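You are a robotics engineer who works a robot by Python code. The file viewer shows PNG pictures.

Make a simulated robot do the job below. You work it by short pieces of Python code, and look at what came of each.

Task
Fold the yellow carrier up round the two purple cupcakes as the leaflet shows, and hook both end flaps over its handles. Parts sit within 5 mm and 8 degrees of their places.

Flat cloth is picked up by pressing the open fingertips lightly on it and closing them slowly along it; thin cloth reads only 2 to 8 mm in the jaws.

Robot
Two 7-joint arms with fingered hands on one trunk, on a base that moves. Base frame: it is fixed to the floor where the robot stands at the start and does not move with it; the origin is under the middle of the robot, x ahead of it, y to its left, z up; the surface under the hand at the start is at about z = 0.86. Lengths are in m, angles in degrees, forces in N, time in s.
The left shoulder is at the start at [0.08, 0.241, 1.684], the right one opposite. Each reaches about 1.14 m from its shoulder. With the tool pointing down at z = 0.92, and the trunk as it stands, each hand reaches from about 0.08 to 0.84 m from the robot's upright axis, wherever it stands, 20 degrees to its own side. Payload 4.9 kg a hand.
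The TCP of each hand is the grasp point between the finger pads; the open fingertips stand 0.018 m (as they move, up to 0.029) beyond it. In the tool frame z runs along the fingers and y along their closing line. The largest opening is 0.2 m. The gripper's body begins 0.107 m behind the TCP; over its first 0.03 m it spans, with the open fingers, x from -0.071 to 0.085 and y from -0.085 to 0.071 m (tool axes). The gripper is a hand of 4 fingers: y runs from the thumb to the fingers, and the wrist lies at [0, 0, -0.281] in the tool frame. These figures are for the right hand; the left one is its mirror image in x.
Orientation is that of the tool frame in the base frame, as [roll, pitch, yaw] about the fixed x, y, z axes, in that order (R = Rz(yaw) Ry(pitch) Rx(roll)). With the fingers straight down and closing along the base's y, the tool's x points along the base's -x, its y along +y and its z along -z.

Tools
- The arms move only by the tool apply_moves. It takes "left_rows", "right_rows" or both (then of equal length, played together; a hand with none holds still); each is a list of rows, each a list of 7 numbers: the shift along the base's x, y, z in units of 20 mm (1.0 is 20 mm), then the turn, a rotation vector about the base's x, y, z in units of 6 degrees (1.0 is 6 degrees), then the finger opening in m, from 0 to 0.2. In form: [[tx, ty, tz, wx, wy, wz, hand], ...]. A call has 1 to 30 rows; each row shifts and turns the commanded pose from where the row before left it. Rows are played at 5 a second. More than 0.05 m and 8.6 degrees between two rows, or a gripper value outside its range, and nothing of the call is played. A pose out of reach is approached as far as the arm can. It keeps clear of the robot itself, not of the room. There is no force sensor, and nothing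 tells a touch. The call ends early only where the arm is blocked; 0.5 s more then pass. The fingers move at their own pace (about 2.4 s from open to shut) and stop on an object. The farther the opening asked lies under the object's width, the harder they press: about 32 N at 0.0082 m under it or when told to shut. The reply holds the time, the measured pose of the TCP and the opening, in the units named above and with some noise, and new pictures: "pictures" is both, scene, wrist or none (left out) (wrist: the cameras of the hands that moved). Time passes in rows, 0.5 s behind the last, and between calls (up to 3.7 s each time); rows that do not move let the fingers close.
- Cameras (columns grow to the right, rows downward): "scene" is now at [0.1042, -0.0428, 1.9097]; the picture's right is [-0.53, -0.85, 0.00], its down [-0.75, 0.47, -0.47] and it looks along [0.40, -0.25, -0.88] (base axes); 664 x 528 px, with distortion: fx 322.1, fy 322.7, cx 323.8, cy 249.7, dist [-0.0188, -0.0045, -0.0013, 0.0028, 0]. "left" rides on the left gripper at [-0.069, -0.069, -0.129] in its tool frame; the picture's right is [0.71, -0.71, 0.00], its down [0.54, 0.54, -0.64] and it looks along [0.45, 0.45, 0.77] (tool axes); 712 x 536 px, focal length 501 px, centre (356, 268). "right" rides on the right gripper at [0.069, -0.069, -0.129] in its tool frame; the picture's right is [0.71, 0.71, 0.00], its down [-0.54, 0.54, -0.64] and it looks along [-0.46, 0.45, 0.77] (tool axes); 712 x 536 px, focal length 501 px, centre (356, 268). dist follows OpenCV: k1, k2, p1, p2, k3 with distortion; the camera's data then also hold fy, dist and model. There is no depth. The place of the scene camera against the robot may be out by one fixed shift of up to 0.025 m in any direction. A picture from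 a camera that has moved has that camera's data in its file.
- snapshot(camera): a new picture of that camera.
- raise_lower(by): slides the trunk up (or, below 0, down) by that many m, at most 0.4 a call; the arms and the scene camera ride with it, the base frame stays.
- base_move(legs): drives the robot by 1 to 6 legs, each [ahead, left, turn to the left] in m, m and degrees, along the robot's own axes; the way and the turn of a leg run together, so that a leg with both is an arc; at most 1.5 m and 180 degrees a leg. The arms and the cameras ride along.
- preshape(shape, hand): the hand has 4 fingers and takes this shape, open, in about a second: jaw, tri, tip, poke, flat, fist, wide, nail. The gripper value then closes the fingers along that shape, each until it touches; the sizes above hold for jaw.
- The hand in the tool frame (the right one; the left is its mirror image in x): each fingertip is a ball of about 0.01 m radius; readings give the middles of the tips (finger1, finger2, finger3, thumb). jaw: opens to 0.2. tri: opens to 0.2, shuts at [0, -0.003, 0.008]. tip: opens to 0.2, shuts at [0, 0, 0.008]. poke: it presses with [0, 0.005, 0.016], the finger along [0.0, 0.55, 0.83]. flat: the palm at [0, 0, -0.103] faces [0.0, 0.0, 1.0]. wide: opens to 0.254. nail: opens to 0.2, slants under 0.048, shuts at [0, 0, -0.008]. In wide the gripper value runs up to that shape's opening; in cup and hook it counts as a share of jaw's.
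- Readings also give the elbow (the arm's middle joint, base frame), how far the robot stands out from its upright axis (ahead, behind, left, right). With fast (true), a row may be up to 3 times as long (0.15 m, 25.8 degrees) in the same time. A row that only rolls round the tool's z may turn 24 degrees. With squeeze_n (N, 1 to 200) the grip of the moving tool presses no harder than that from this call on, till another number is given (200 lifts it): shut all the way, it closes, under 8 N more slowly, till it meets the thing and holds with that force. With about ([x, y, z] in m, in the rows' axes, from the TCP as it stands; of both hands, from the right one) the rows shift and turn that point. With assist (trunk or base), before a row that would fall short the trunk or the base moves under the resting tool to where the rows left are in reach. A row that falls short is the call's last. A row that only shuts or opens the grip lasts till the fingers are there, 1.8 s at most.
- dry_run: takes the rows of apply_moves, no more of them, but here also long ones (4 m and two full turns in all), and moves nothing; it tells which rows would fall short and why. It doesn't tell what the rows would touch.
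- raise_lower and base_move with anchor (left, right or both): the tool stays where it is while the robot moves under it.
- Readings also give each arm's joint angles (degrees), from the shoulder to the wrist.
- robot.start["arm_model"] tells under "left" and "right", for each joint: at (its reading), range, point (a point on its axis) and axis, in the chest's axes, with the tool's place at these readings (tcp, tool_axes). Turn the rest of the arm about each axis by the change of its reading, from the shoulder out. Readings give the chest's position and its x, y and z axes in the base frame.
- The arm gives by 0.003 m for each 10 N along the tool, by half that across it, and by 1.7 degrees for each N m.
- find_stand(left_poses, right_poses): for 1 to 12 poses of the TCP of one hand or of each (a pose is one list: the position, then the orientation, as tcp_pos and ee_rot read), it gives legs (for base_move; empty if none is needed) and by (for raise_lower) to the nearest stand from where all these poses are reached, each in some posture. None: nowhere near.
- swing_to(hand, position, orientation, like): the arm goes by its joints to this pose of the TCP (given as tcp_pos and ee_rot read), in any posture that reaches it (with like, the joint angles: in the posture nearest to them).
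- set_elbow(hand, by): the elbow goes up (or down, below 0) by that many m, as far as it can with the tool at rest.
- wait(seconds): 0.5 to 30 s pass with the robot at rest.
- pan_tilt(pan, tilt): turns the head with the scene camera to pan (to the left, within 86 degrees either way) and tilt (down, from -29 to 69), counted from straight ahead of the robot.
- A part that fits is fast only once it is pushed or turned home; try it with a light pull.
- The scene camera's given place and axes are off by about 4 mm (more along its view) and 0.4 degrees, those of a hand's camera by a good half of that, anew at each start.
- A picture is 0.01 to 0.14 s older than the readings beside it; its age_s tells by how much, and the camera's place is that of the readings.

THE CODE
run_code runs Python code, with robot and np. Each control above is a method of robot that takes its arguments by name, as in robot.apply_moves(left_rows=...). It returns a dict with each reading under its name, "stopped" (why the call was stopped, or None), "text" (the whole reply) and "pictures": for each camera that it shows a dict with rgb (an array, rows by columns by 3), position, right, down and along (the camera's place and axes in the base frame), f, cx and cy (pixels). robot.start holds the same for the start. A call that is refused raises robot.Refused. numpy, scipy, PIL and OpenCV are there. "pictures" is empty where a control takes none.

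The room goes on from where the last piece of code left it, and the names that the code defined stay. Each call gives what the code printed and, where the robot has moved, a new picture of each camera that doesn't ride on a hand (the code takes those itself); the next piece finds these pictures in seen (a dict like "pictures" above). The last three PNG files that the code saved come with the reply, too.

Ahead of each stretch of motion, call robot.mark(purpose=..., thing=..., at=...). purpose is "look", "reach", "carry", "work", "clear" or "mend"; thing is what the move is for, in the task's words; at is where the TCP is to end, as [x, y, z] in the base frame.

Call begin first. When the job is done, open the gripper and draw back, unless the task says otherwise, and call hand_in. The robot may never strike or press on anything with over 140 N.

Request:
begin()

```text
The code runs in /workdir/runs/start0.
t: 0.0
left_tcp_pos: [0.6999, 0.4529, 1.1204]
left_ee_rot: [180.0, -0.1, 179.9]
left_grip_width: 0.1996
left_shape: jaw
left_fingertips: [[-0.1109, 0.0, 0.0078], [-0.0001, 0.11, 0.0079], [0.1097, 0.0004, 0.0089], [0.0005, -0.1099, 0.0073]]
left_joint angles: [-23.6, 55.7, 85.2, 81.1, -55.3, -88.9, 33.6]
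left_elbow: [0.4358, 0.131, 1.4353]
right_tcp_pos: [0.5912, -0.5585, 1.1324]
right_ee_rot: [180.0, 0.0, -180.0]
right_grip_width: 0.2
right_shape: jaw
right_fingertips: [[0.1091, 0.0, 0.0077], [0.0001, 0.1094, 0.0087], [-0.1087, -0.0003, 0.0072], [-0.0009, -0.11, 0.0076]]
right_joint angles: [40.5, 21.9, -11.0, 92.8, 4.6, -114.0, -118.4]
right_elbow: [0.2411, -0.3665, 1.2834]
trunk travel left (down, up): [-0.702, 0.138]
robot x, y, heading: [-0.0023, -0.0003, -0.1]
stands out: [0.82, 0.3, 0.574, 0.68]
chest position: [0.0083, -0.0015, 1.6847]
chest axes: [[1.0, 0.0, -0.0045], [0.0, 1.0, 0.001], [0.0045, -0.001, 1.0]]
head pan, tilt: [-32.0, 61.6]
at 0 s; pictures: scene
```

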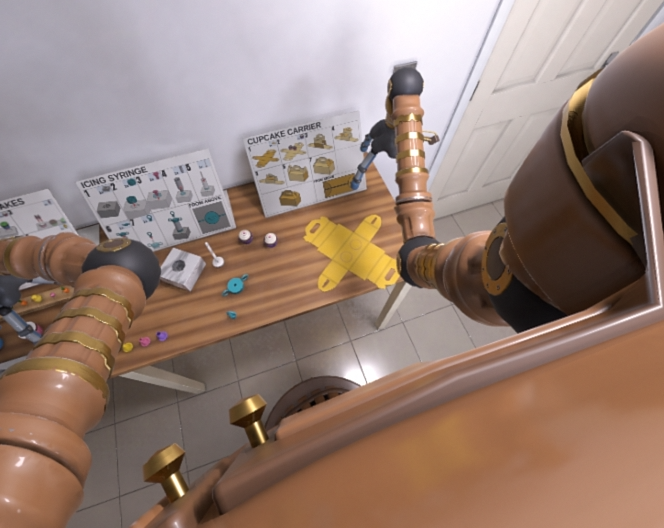

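```python
from PIL import Image
import cv2
print(robot.start.keys())
print(robot.start['arm_model'])
def save(p,name,crop=None,s=1):
    im=Image.fromarray(p['rgb'])
    if crop: im=im.crop(crop)
    if s!=1: im=im.resize((int(im.width*s),int(im.height*s)),Image.BICUBIC)
    im.save(name)
r=robot.snapshot(camera='scene'); ps=r['pictures']['scene']
print({k:v for k,v in ps.items() if k!='rgb'})
save(ps,'a.png',(230,95,430,305),5)
r=robot.snapshot(camera='right'); pr=r['pictures']['right']; save(pr,'b.png')
print({k:v for k,v in pr.items() if k!='rgb'})
r=robot.snapshot(camera='left'); pl=r['pictures']['left']; save(pl,'c.png')
print({k:v for k,v in pl.items() if k!='rgb'})
```

```text
dict_keys(['stopped', 'text', 't', 'left_tcp_pos', 'left_ee_rot', 'left_grip_width', 'left_shape', 'left_fingertips', 'left_joint angles', 'left_elbow', 'right_tcp_pos', 'right_ee_rot', 'right_grip_width', 'right_shape', 'right_fingertips', 'right_joint angles', 'right_elbow', 'trunk travel left (down, up)', 'robot x, y, heading', 'stands out', 'chest position', 'chest axes', 'head pan, tilt', 'pictures', 'arm_model'])
{'left': {'at': [-23.6, 55.71, 85.19, 81.13, -55.26, -88.85, 33.57], 'range': [[-107.0, 107.0], [-66.0, 124.0], [-147.0, 147.0], [2.0, 147.0], [-164.0, 164.0], [-115.0, 115.0], [-172.0, 172.0]], 'point': [[0.0718, 0.2427, 0.1106], [0.0723, 0.2426, 0.0003], [0.1743, 0.1981, -0.0748], [0.4303, 0.1314, -0.2471], [0.5317, 0.2221, -0.2727], [0.6872, 0.4558, -0.2774], [0.6877, 0.4557, -0.3474]], 'axis': [[-0.0045, 0.001, 1.0], [-0.4004, -0.9163, -0.0009], [-0.7596, 0.3313, 0.5597], [0.4772, -0.3009, 0.8257], [-0.5538, -0.8325, 0.0167], [0.8326, -0.5538, 0.0071], [-0.0077, 0.0012, 1.0]], 'slides': [False, False, False, False, False, False, False], 'tcp': [0.6894, 0.4554, -0.5581], 'tool_axes':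 [[-1.0, 0.001, -0.0077], [0.001, 1.0, -0.0012], [0.0077, -0.0012, -1.0]]}, 'right': {'at': [40.5, 21.87, -10.98, 92.79, 4.56, -114.05, -118.41], 'range': [[-107.0, 107.0], [-66.0, 124.0], [-147.0, 147.0], [2.0, 147.0], [-164.0, 164.0], [-115.0, 115.0], [-172.0, 172.0]], 'point': [[0.0718, -0.2392, 0.111], [0.0723, -0.2393, 0.0007], [0.1109, -0.2719, -0.1236], [0.2346, -0.3664, -0.3983], [0.3538, -0.4347, -0.3811], [0.5783, -0.5565, -0.2648], [0.5789, -0.5566, -0.3348]], 'axis': [[0.0045, -0.001, -1.0], [-0.6494, -0.7604, -0.0022], [0.2874, -0.2428, -0.9265], [-0.5034, -0.8612, 0.0695], [0.7999, -0.4341, 0.4144], [-0.4759, -0.8795, -0.0029], [0.0081, -0.001, -1.0]], 'slides': [False, False, False, False, False, False, False], 'tcp': [0.5806, -0.5568, -0.5455], 'tool_axes': [[-1.0, 0.0001, -0.0081], [0.0002, 1.0, -0.001], [0.0081, -0.001, -1.0]]}}
{'position': array([ 0.1042, -0.0428,  1.9097]), 'right': array([-0.5302, -0.8479,  0.0016]), 'down': array([-0.7478,  0.4667, -0.4721]), 'along': array([ 0.3996, -0.2515, -0.8815]), 'f': 322.1, 'cx': 323.8, 'cy': 249.7, 'fy': 322.7, 'dist': array([-0.0188, -0.0045, -0.0013,  0.0028,  0.    ]), 'model': 'radial', 'age_s': 0.048}
{'position': array([ 0.5218, -0.628 ,  1.2632]), 'right': array([-7.071e-01,  7.071e-01,  7.000e-04]), 'down': array([0.5414, 0.5407, 0.6439]), 'along': array([ 0.4549,  0.4556, -0.7652]), 'f': 500.9, 'cx': 356.0, 'cy': 268.0, 'age_s': 0.052}
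{'position': array([0.77  , 0.3851, 1.2515]), 'right': array([-0.7081, -0.7061,  0.0012]), 'down': array([-0.5404,  0.5429,  0.6428]), 'along': array([-0.4545,  0.4544, -0.7661]), 'f': 500.9, 'cx': 356.0, 'cy': 268.0, 'age_s': 0.038}
at 0 s; pictures: a.png, b.png, c.png
```

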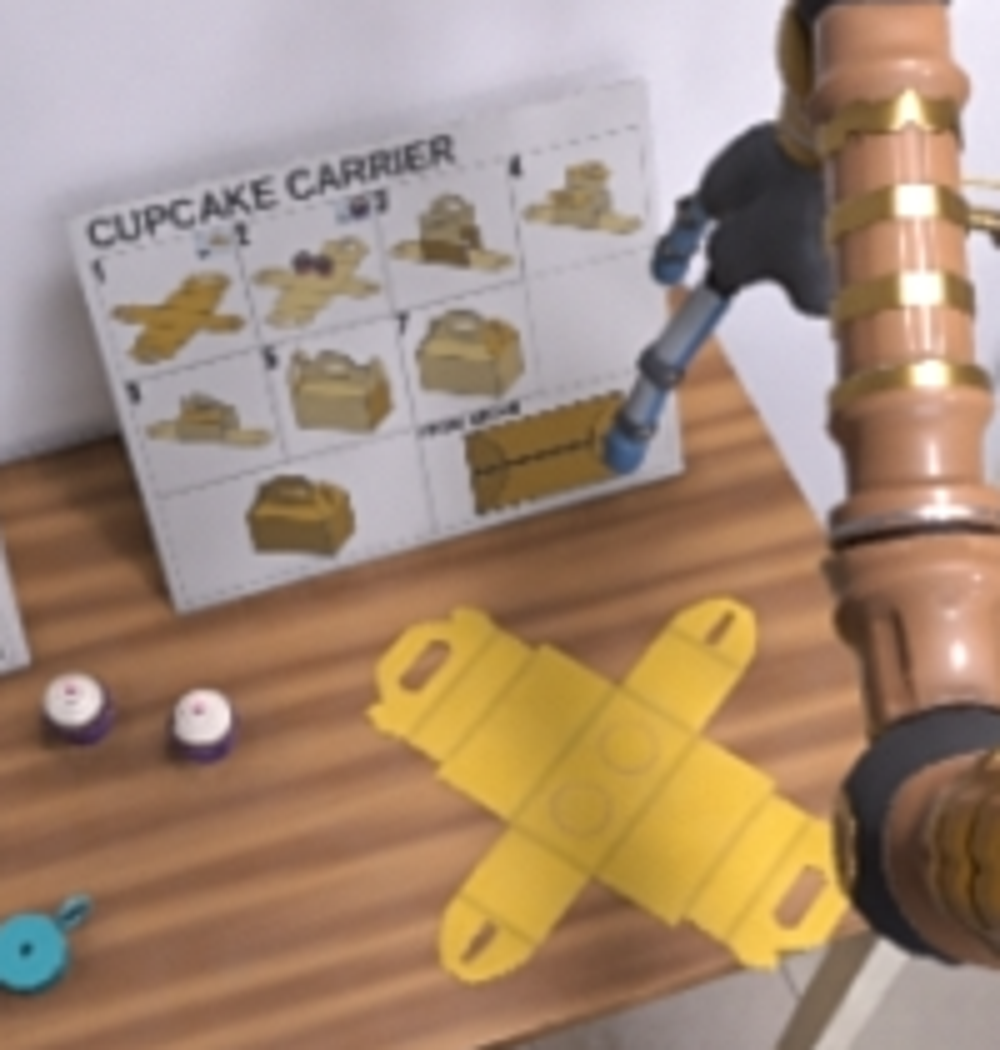

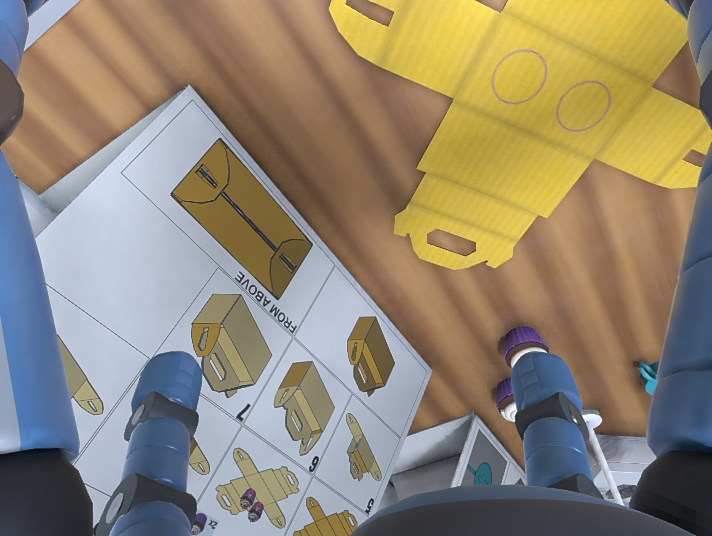

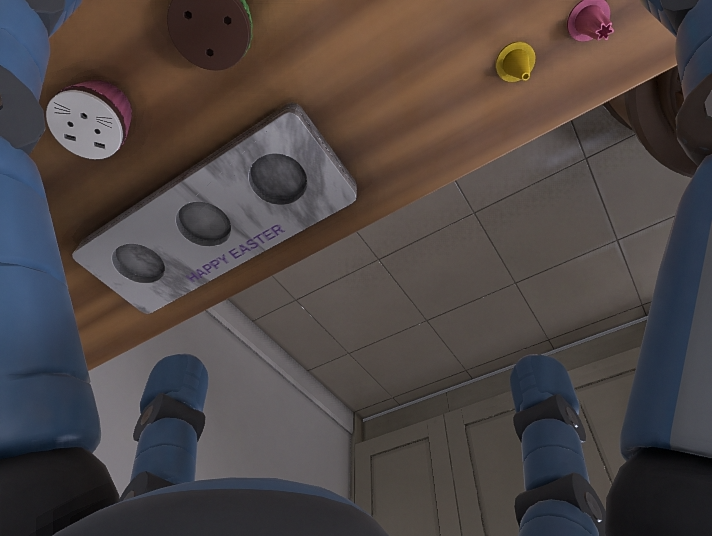

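```python
def proj(p,P):
    P=np.atleast_2d(np.array(P,float))-p['position']
    R=np.array([p['right'],p['down'],p['along']])
    Q=P@R.T
    x=Q[:,0]/Q[:,2]; y=Q[:,1]/Q[:,2]
    if 'dist' in p:
        k1,k2,p1,p2,k3=p['dist']; r2=x*x+y*y
        k=1+k1*r2+k2*r2**2+k3*r2**3
        x,y=x*k+2*p1*x*y+p2*(r2+2*x*x), y*k+p1*(r2+2*y*y)+2*p2*x*y
    return np.stack([p['f']*x+p['cx'],p.get('fy',p['f'])*y+p['cy']],1)
def ray(p,u,v):
    x=(u-p['cx'])/p['f']; y=(v-p['cy'])/p.get('fy',p['f'])
    if 'dist' in p:
        K=np.array([[p['f'],0,p['cx']],[0,p['fy'],p['cy']],[0,0,1]])
        x,y=cv2.undistortPoints(np.array([[[u,v]]],float),K,np.array(p['dist']))[0,0]
    d=x*p['right']+y*p['down']+p['along']
    return d/np.linalg.norm(d)
def onz(p,u,v,z):
    d=ray(p,u,v); t=(z-p['position'][2])/d[2]
    return p['position']+t*d
def tri(obs):
    A=np.zeros((3,3)); b=np.zeros(3)
    for p,u,v in obs:
        d=ray(p,u,v); M=np.eye(3)-np.outer(d,d); A+=M; b+=M@p['position']
    X=np.linalg.solve(A,b)
    return X,[ (proj(p,X)[0]-[u,v]).round(1) for p,u,v in obs]
def topview(p,x0,x1,y0,y1,z,res=0.0005):
    # picture: up = +x, left=+y
    xs=np.arange(x1,x0,-res); ys=np.arange(y1,y0,-res)
    X,Y=np.meshgrid(xs,ys,indexing='ij')
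    uv=proj(p,np.stack([X.ravel(),Y.ravel(),np.full(X.size,z)],1)).astype(np.float32)
    return cv2.remap(p['rgb'],uv[:,0].reshape(X.shape),uv[:,1].reshape(X.shape),cv2.INTER_CUBIC)
im=Image.fromarray(pr['rgb']).crop((30,80,450,536)).resize((420*3,456*3),Image.BICUBIC).rotate(-130,expand=True,resample=Image.BICUBIC)
im.save('a.png')
Image.fromarray(topview(ps,0.25,0.80,-0.65,-0.05,0.86,0.0006)).save('b.png')
Image.fromarray(topview(pr,0.25,0.80,-0.65,-0.05,0.86,0.0006)).save('c.png')
```

```text
at 0 s; pictures: a.png, b.png, c.png
```

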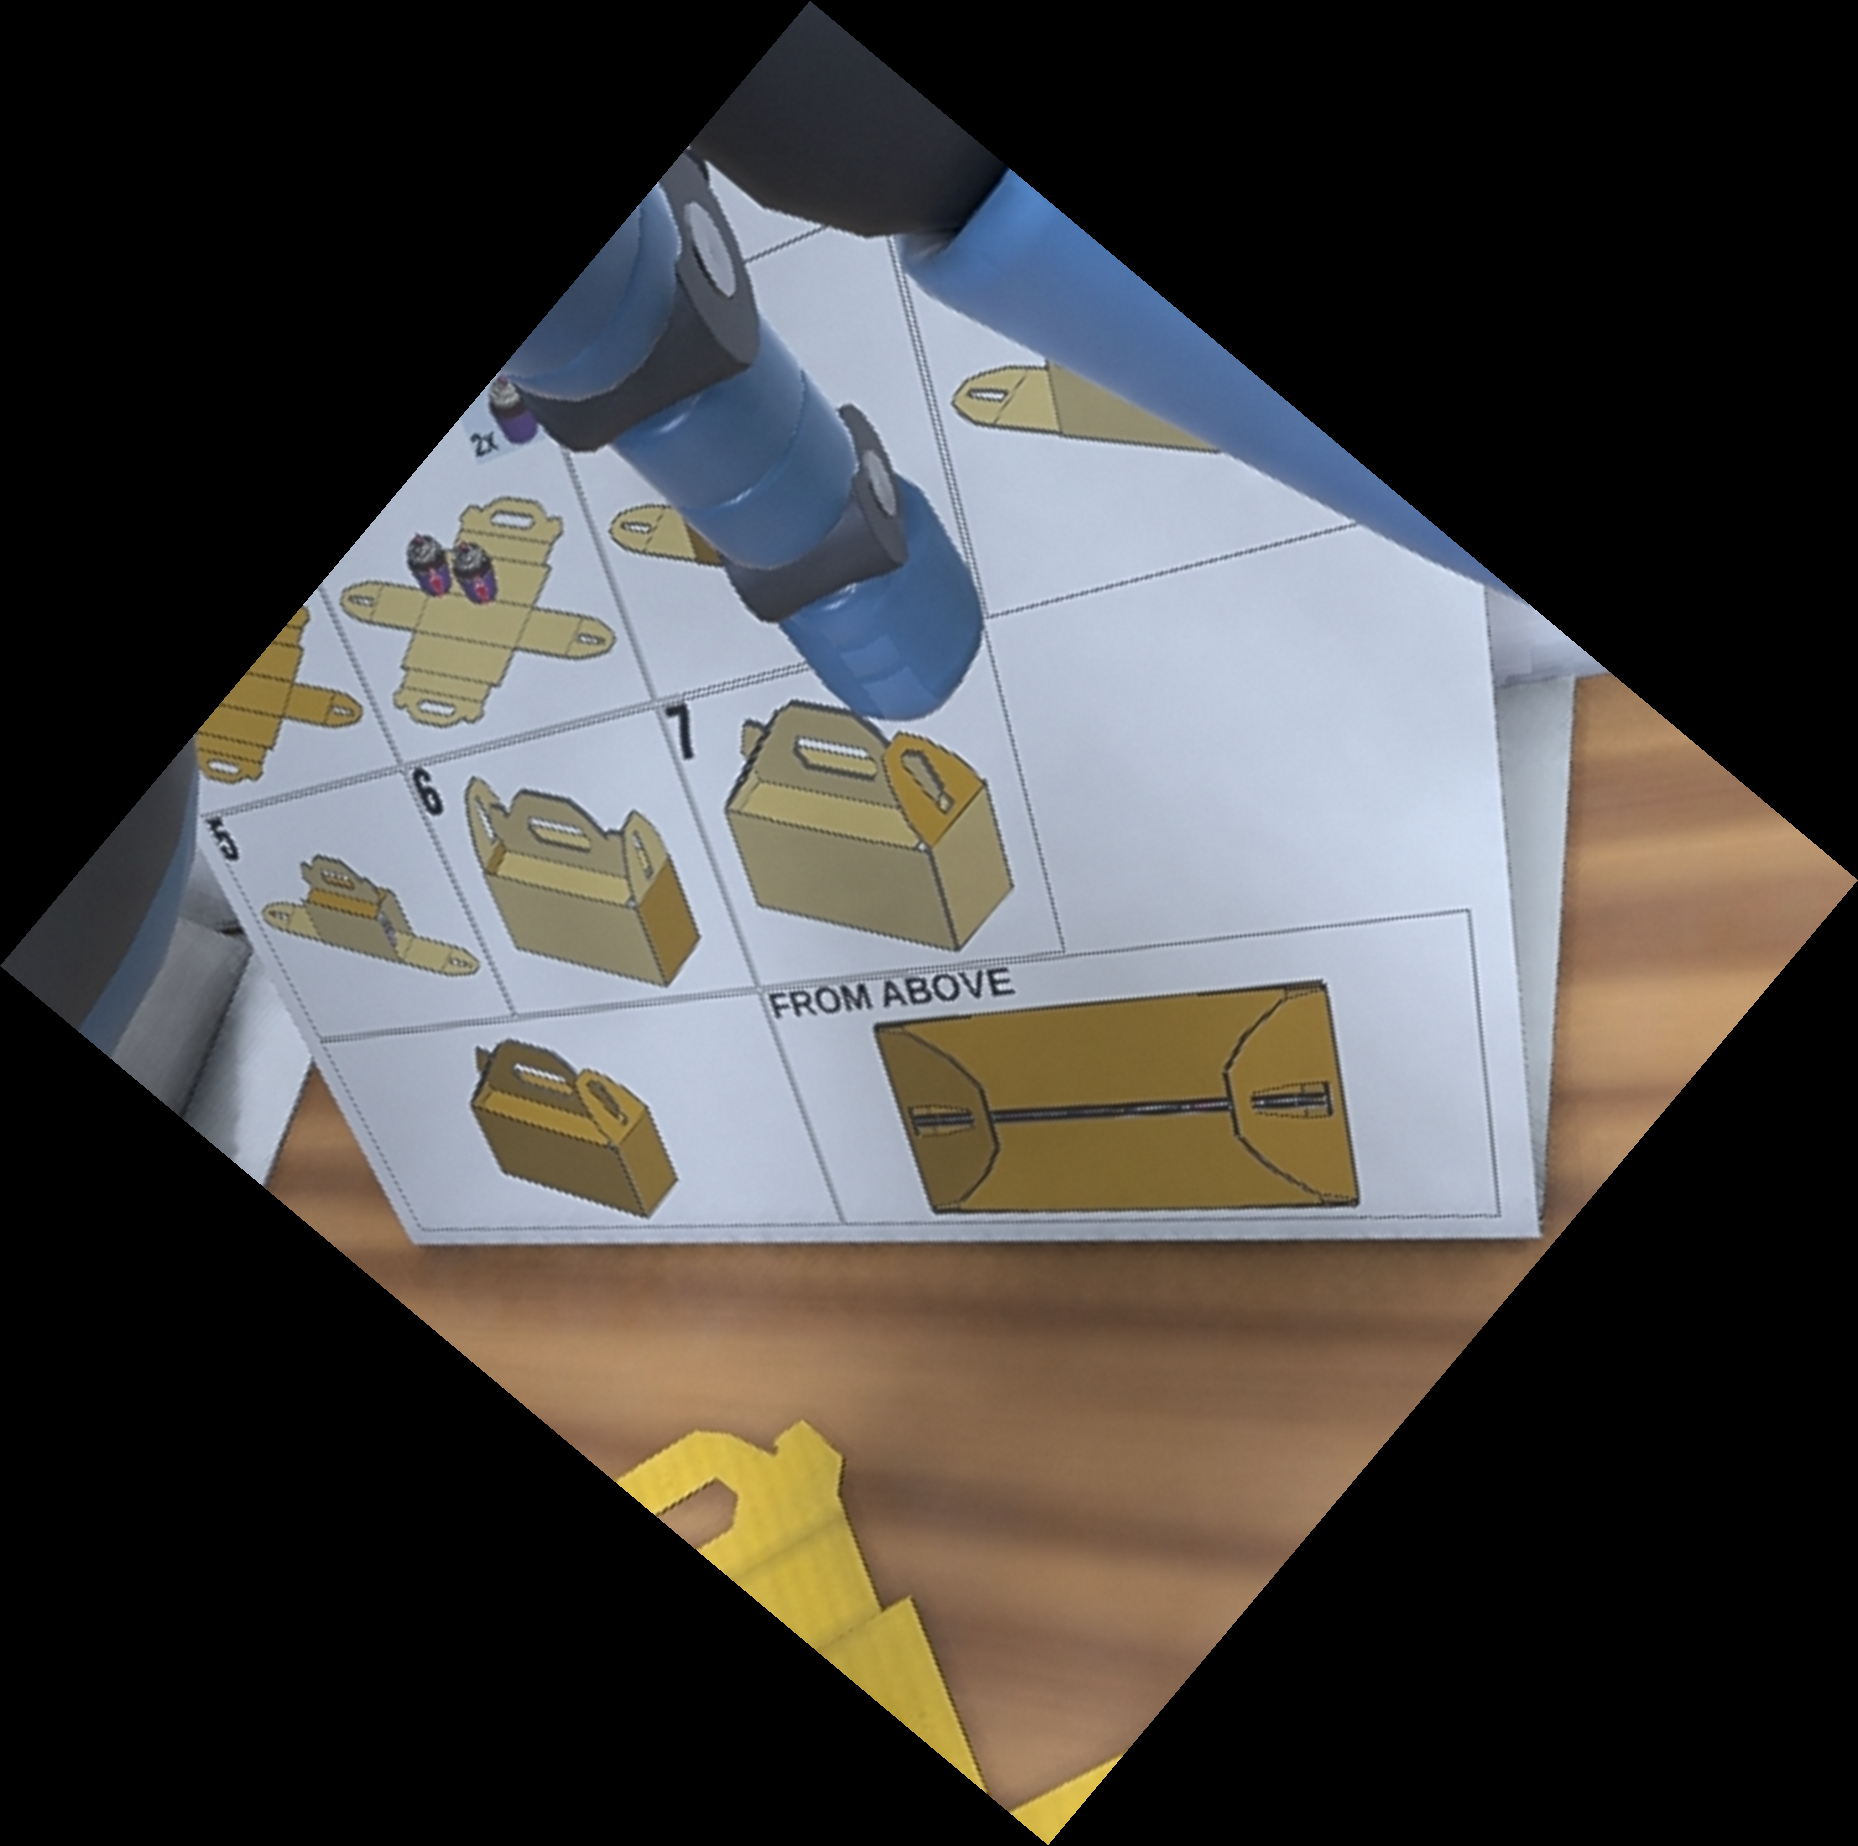

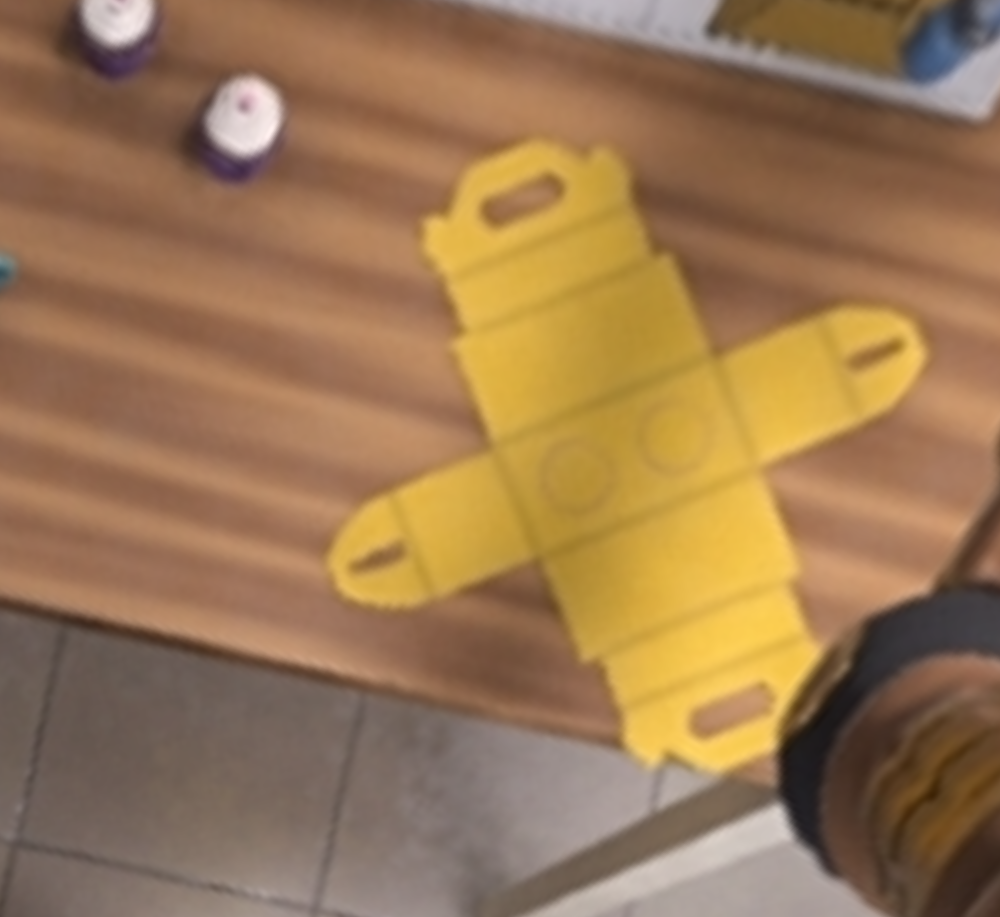

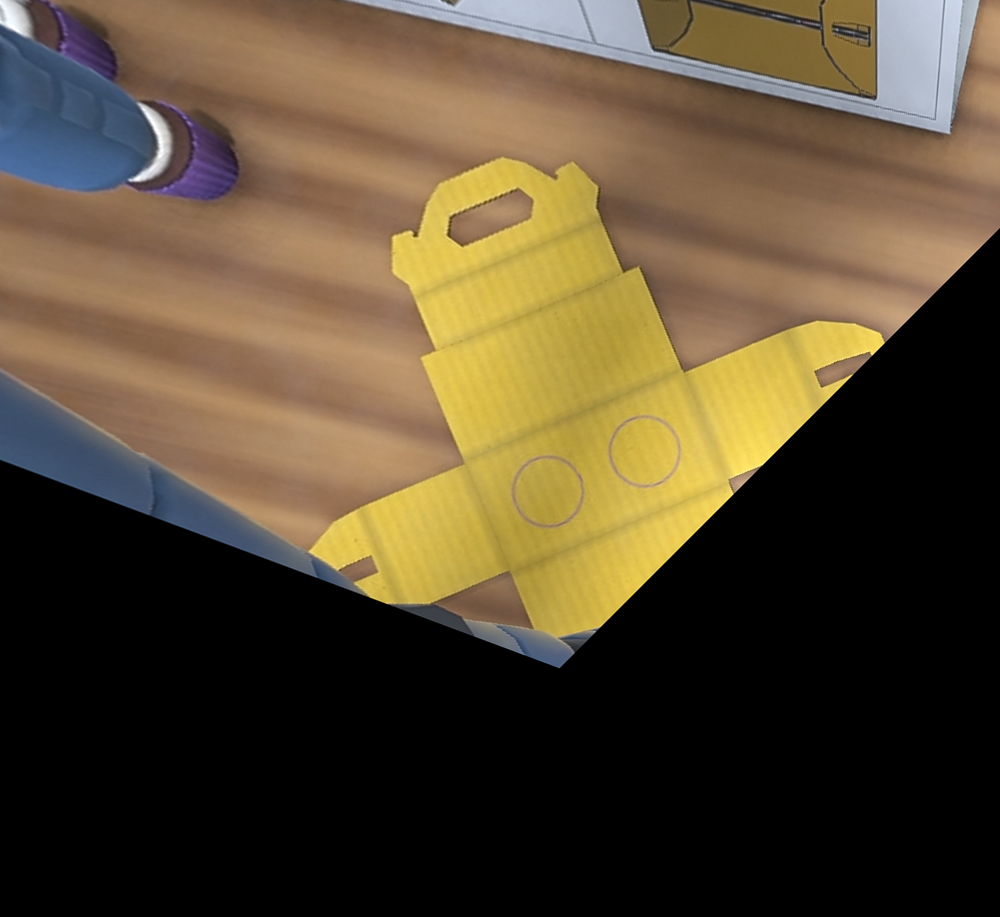

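```python
save(pr,'a.png',(100,300,640,536),3)
save(ps,'b.png',(60,90,440,400),4)
# average several scene snapshots for the leaflet
acc=[robot.snapshot(camera='scene')['pictures']['scene']['rgb'].astype(float) for i in range(6)]
m=dict(ps); m['rgb']=np.mean(acc,0).astype(np.uint8)
save(m,'c.png',(240,105,375,222),9)
r=robot.snapshot(camera='scene'); print(r['text'])
```

```text
taken
at 0 s; pictures: a.png, b.png, c.png
```

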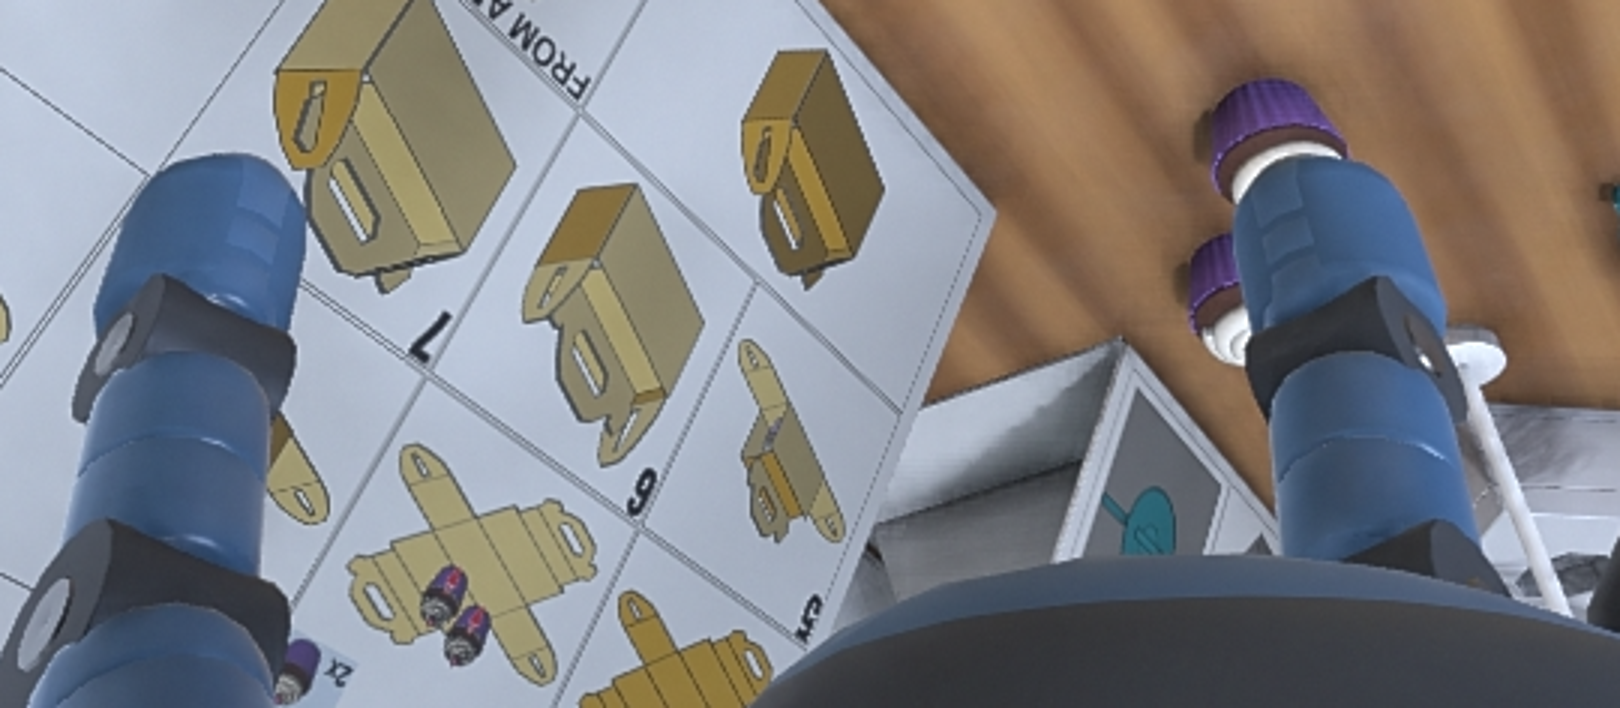

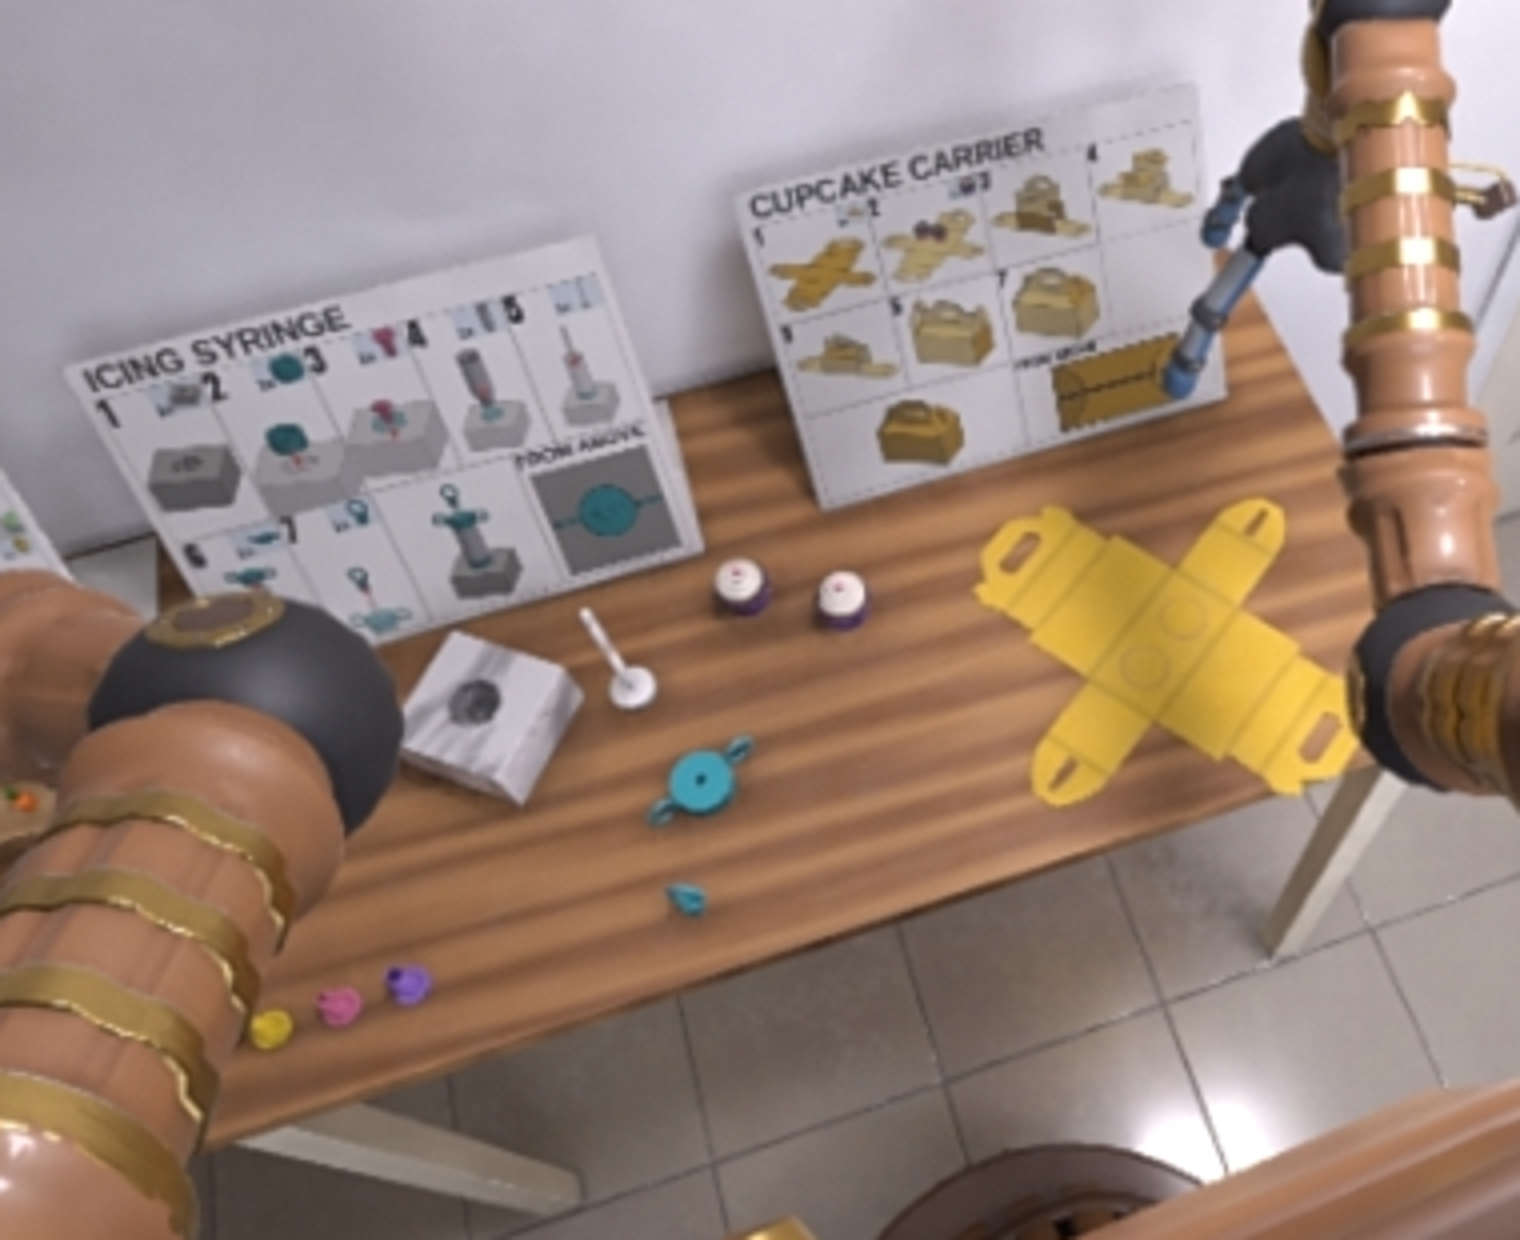

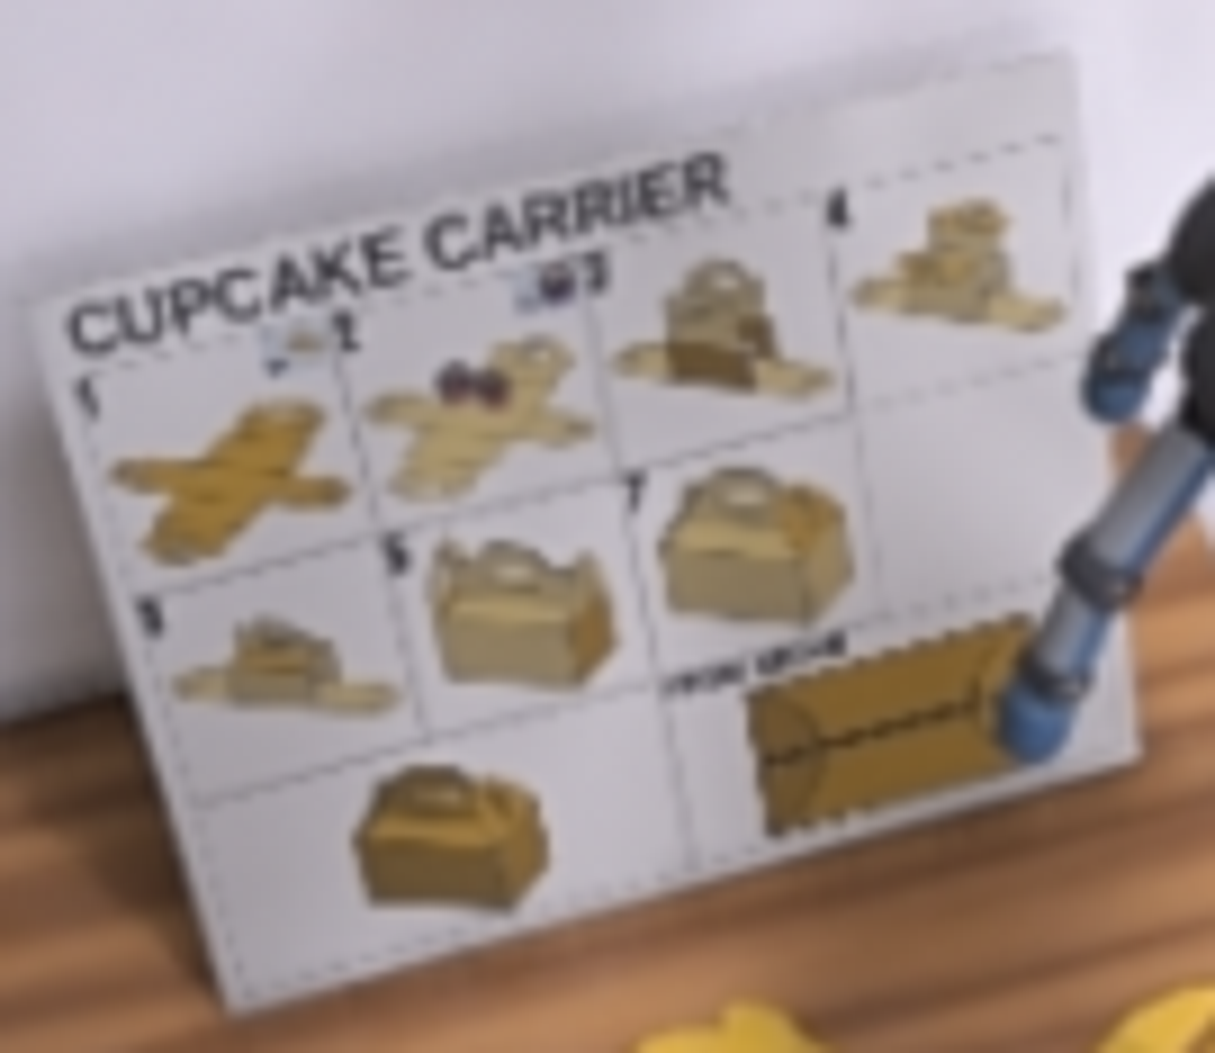

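```python
np.set_printoptions(precision=4,suppress=True,linewidth=160)
off=np.array([-0.009,0.0186,0])
def S(u,v,z=0.86): return onz(ps,60+u/4,90+v/4,z)+off
print('leaflet bottom',S(823,510),S(1226,397))
print('leaflet bottom (hand)',onz(pr,432,371,.86),onz(pr,189,84,.86))
print('icing bottom right',S(704,552), onz(pr,473,413,.86))
n=np.array([0.974,-0.228,0]); t=np.array([0.228,0.974,0])
# top corners: same lateral coordinate as the bottom corners
for (ub,vb),(ut,vt) in [((823,510),(735,192)),((1226,397),(1195,84)),((704,552),(594,234))]:
    B=S(ub,vb); e=S(823,510)-S(1226,397); e/=np.linalg.norm(e)
    d=ray(ps,60+ut/4,90+vt/4); o=ps['position']+off
    s=((B-o)@e)/(d@e); print('top',o+s*d)
print('edge',S(210,1145),S(1350,770),S(1250,290),S(1345,460),S(670,400))
print('cup',S(842,595,0.90),S(742,583,0.90))
print('plunger',S(630,688),S(585,610),'cap',S(700,782),S(685,900),'block',S(580,700),S(520,800))
print('leg',S(1275,950,0))
for k in ['left','right']:
    print(k, robot.start[k+'_joint angles'])
```

```text
leaflet bottom [ 0.8122 -0.2065  0.86  ] [ 0.7166 -0.6214  0.86  ]
leaflet bottom (hand) [ 0.8143 -0.1984  0.86  ] [ 0.7197 -0.6195  0.86  ]
icing bottom right [ 0.8299 -0.0871  0.86  ] [ 0.8329 -0.0864  0.86  ]
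top [ 0.8051 -0.2049  1.2661]
top [ 0.8662 -0.6559  1.1225]
top [ 0.9955 -0.1252  1.1109]
edge [0.5414 0.4687 0.86  ] [ 0.3237 -0.4737  0.86  ] [ 0.8216 -0.7284  0.86  ] [ 0.5893 -0.676   0.86  ] [ 1.017  -0.1343  0.86  ]
cup [ 0.6934 -0.1721  0.9   ] [ 0.753  -0.1003  0.9   ]
plunger [0.7328 0.0314 0.86  ] [0.8309 0.0352 0.86  ] cap [0.6153 0.0155 0.86  ] [0.5253 0.0708 0.86  ] block [0.7456 0.0749 0.86  ] [0.6831 0.1566 0.86  ]
leg [ 0.3418 -0.568   0.    ]
left [-23.6, 55.7, 85.2, 81.1, -55.3, -88.9, 33.6]
right [40.5, 21.9, -11.0, 92.8, 4.6, -114.0, -118.4]
at 0 s; pictures: none, as the robot has not moved
```

```python
from scipy.spatial.transform import Rotation as Rot, Slerp
from scipy.optimize import least_squares
AM=robot.start['arm_model']
def fk(h,q,chest=np.zeros(3),Rc=np.eye(3),full=False):
    m=AM[h]; R=np.eye(3); T=np.zeros(3); pts=[]
    for i in range(7):
        a=np.array(m['axis'][i]); a=a/np.linalg.norm(a); p=np.array(m['point'][i])
        pts.append(R@p+T)
        Ri=Rot.from_rotvec(a*np.radians(q[i]-m['at'][i])).as_matrix()
        T=R@(p-Ri@p)+T; R=R@Ri
    P=R@np.array(m['tcp'])+T; Rt=R@np.array(m['tool_axes']).T
    if full: return chest+Rc@P,Rc@Rt,[chest+Rc@p for p in pts]
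    return chest+Rc@P,Rc@Rt
def ik(h,P,R,q0,chest,Rc=np.eye(3)):
    rg=np.array(AM[h]['range'],float)
    def f(q):
        p,r=fk(h,q,chest,Rc)
        return np.r_[(p-P)*1000,Rot.from_matrix(r@R.T).as_rotvec()*200,(q-q0)*0.003]
    s=least_squares(f,np.clip(q0,rg[:,0]+4,rg[:,1]-4),bounds=(rg[:,0]+3,rg[:,1]-3),max_nfev=60)
    return s.x,np.linalg.norm(s.fun[:6])
def Rdown(yaw_y,tilt=0,tiltx=0):
    # tool y points (horizontally) to azimuth yaw_y; tilt>0: fingers lean toward +y (hand body goes back to -y)
    a=np.radians(yaw_y); y=np.array([np.cos(a),np.sin(a),0]); z=np.array([0,0,-1.]); x=np.cross(y,z)
    R=np.stack([x,y,z],1)
    return R@Rot.from_euler('x',-tilt,degrees=True).as_matrix()@Rot.from_euler('y',tiltx,degrees=True).as_matrix()
print(Rdown(90)); print(Rdown(90,30))
q0={h:np.array(robot.start[h+'_joint angles']) for h in ['left','right']}
tests=[('left',[0.76,-0.10,0.885],Rdown(67)),('left',[0.51,-0.38,0.885],Rdown(67)),
('left',[0.69,-0.335,0.865],Rdown(22)),('left',[0.69,-0.335,0.865],Rdown(202)),('left',[0.585,-0.38,0.99],Rdown(22,30)),
('right',[0.345,-0.48,0.865],Rdown(22)),('right',[0.45,-0.44,0.99],Rdown(22,-30)),('left',[0.517,-0.41,0.97],Rdown(22)),
('right',[0.587,-0.587,0.865],Rdown(112,20)),('right',[0.54,-0.47,0.95],Rdown(112,50)),
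('left',[0.445,-0.23,0.865],Rdown(112,-20)),('left',[0.49,-0.34,0.95],Rdown(112,-50))]
for dz in [0,-0.1,-0.2]:
    ch=np.array([-0.012,-0.38,1.69+dz]); print(dz)
    for h,P,R in tests:
        q,e=ik(h,np.array(P),R,q0[h],ch); print(h,P,q.round(0),round(e,1))
```

```text
[[-1.  0.  0.]
 [ 0.  1.  0.]
 [ 0.  0. -1.]]
[[-1.     0.     0.   ]
 [ 0.     0.866  0.5  ]
 [ 0.     0.5   -0.866]]
0
left [0.76, -0.1, 0.885] [ -3.  50.  63.  11. -56. -54.  58.] 7.5
left [0.51, -0.38, 0.885] [-80.  46. 112.  75. -48. -64.  53.] 0.0
left [0.69, -0.335, 0.865] [-34.  45.  72.  27. -53. -58.  25.] 0.0
left [0.69, -0.335, 0.865] [-35.  65. 141.  49. -90. -33. 169.] 34.3
left [0.585, -0.38, 0.99] [-104.   18.   85.   89.  -39.  -68.   44.] 0.0
right [0.345, -0.48, 0.865] [ 27. -22. -34.  97. -12. -79. -15.] 0.0
right [0.45, -0.44, 0.99] [  23.   29.  -75.   76.   41. -112.   27.] 0.0
left [0.517, -0.41, 0.97] [-85.  48. 106.  85. -48. -75.  10.] 0.0
right [0.587, -0.587, 0.865] [  16.   18.  -16.   56.   24.  -83. -118.] 0.0
right [0.54, -0.47, 0.95] [  14.   18.  -13.   58.   49.  -98. -117.] 0.0
left [0.445, -0.23, 0.865] [-61.  52. 138.  91. -24. -69.  40.] 0.0
left [0.49, -0.34, 0.95] [-60.  53. 139.  92.  -8. -93.  35.] 0.0
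-0.1
left [0.76, -0.1, 0.885] [-24.  51.  80.  48. -54. -72.  40.] 0.0
left [0.51, -0.38, 0.885] [-83.  56. 114.  91. -53. -71.  45.] 0.0
left [0.69, -0.335, 0.865] [-51.  46.  80.  57. -47. -74.  13.] 0.0
left [0.69, -0.335, 0.865] [-42.  75. 137.  64. -90. -41. 169.] 19.6
left [0.585, -0.38, 0.99] [-101.   44.  102.  102.  -52.  -61.   19.] 0.0
right [0.345, -0.48, 0.865] [ 26. -25. -35. 113. -14. -92. -17.] 0.0
right [0.45, -0.44, 0.99] [  29.   44.  -90.   89.   64. -112.   42.] 0.0
left [0.517, -0.41, 0.97] [-85.  62. 110.  97. -59. -76.   1.] 0.0
right [0.587, -0.587, 0.865] [  20.   15.  -19.   76.   23.  -98. -113.] 0.0
right [0.54, -0.47, 0.95] [  16.   14.  -14.   77.   51. -109. -106.] 0.0
left [0.445, -0.23, 0.865] [-64.  60. 136. 107. -28. -78.  40.] 0.0
left [0.49, -0.34, 0.95] [ -59.   64.  138.  107.  -15. -101.   33.] 0.0
-0.2
left [0.76, -0.1, 0.885] [-31.  55.  81.  64. -55. -82.  34.] 0.0
left [0.51, -0.38, 0.885] [-84.  64. 111. 102. -59. -77.  40.] 0.0
left [0.69, -0.335, 0.865] [-57.  51.  83.  72. -51. -84.   7.] 0.0
left [0.69, -0.335, 0.865] [-47.  83. 130.  75. -90. -49. 169.] 11.5
left [0.585, -0.38, 0.99] [-100.   50.   97.  111.  -56.  -69.   12.] 0.0
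right [0.345, -0.48, 0.865] [  26.  -23.  -38.  125.  -15. -107.  -16.] 0.0
right [0.45, -0.44, 0.99] [ 103.  -57.  -86.   98.  -79. -112.  -49.] 0.0
left [0.517, -0.41, 0.97] [-86.  68. 104. 106. -65. -84.  -2.] 0.0
right [0.587, -0.587, 0.865] [  20.   15.  -18.   89.   25. -111. -108.] 0.0
right [0.54, -0.47, 0.95] [  35.   17.  -39.   90.   63. -112.  -91.] 0.0
left [0.445, -0.23, 0.865] [-65.  68. 132. 120. -35. -85.  38.] 0.0
left [0.49, -0.34, 0.95] [ -55.   77.  137.  120.  -27. -104.   27.] 0.0
at 0 s; pictures: none, as the robot has not moved
```

```python
robot.mark(purpose='reach',thing='yellow carrier and purple cupcakes',at=[0.68,0.07,1.05])
r=robot.base_move(legs=[[-0.02,-0.38,0]]); print(r['stopped'])
r=robot.raise_lower(by=-0.07)
r=robot.pan_tilt(pan=0,tilt=60); print(r['text'])
ps1=r['pictures']['scene']
pl1=robot.snapshot(camera='left')['pictures']['left']; save(pl1,'b.png')
pr1=robot.snapshot(camera='right')['pictures']['right']; save(pr1,'c.png')
save(ps1,'a.png',(160,70,480,350),4)
```

```text
None
t: 5.6
left_tcp_pos: [0.679, 0.076, 1.0499]
left_ee_rot: [179.9, -0.1, -180.0]
left_grip_width: 0.1997
left_shape: jaw
left_fingertips: [[-0.1109, 0.0, 0.0078], [-0.0001, 0.11, 0.0079], [0.1097, 0.0004, 0.0089], [0.0005, -0.1099, 0.0073]]
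left_joint angles: [-23.5, 55.8, 85.2, 81.0, -55.4, -88.7, 33.6]
left_elbow: [0.4165, -0.248, 1.3662]
right_tcp_pos: [0.5724, -0.9365, 1.0628]
right_ee_rot: [180.0, 0.0, -179.9]
right_grip_width: 0.2
right_shape: jaw
right_fingertips: [[0.1091, 0.0, 0.0077], [0.0001, 0.1094, 0.0087], [-0.1087, -0.0003, 0.0072], [-0.0009, -0.11, 0.0076]]
right_joint angles: [40.5, 21.9, -11.1, 92.7, 4.6, -114.1, -118.3]
right_elbow: [0.22, -0.7436, 1.2174]
trunk travel left (down, up): [-0.632, 0.208]
robot x, y, heading: [-0.0194, -0.3806, 0.1]
stands out: [0.82, 0.3, 0.575, 0.679]
chest position: [-0.0122, -0.3807, 1.6149]
chest axes: [[1.0, 0.0016, -0.0045], [-0.0016, 1.0, 0.001], [0.0045, -0.001, 1.0]]
head pan, tilt: [0.0, 59.9]
at 6 s; pictures: scene, b.png, c.png, a.png
```

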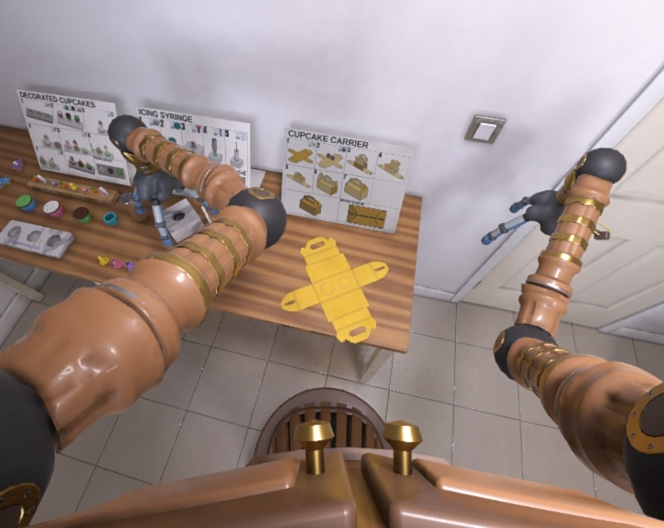

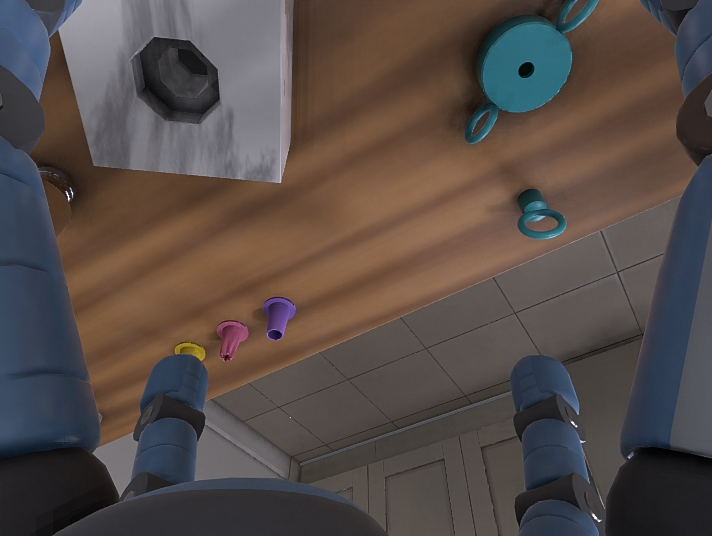

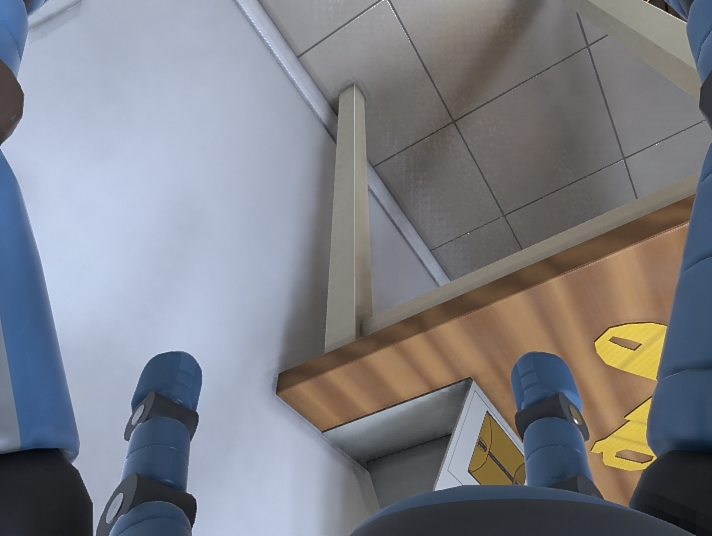

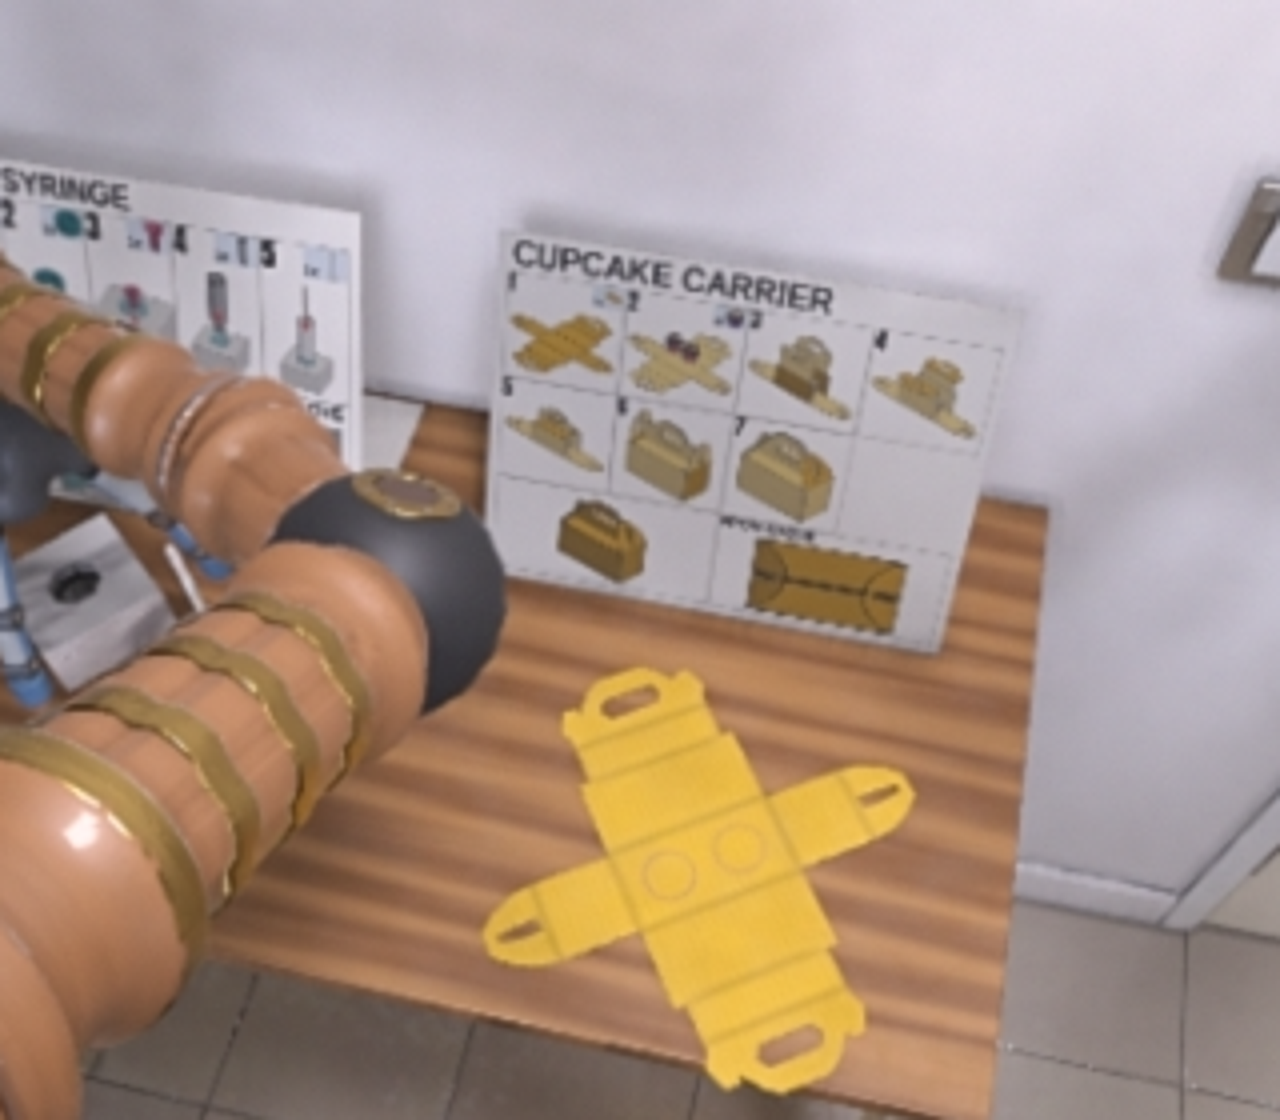

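```python
save(pr1,'a.png',(570,300,690,490),7)
save(pr,'b.png',(310,0,530,280),5)
for z in [0.855,0.86,0.865]:
    print(z,onz(pr,189,84,z),onz(pr1,471,378,z))
A=topview(pr,0.5,0.75,-0.65,-0.25,0.86,0.0004); B=topview(pr1,0.5,0.75,-0.65,-0.25,0.86,0.0004)
Image.fromarray(np.vstack([A,B])).save('c.png')
```

```text
0.855 [ 0.7221 -0.6193  0.855 ] [ 0.7245 -0.6076  0.855 ]
0.86 [ 0.7197 -0.6195  0.86  ] [ 0.7212 -0.6135  0.86  ]
0.865 [ 0.7172 -0.6196  0.865 ] [ 0.718  -0.6194  0.865 ]
at 6 s; pictures: a.png, b.png, c.png
```

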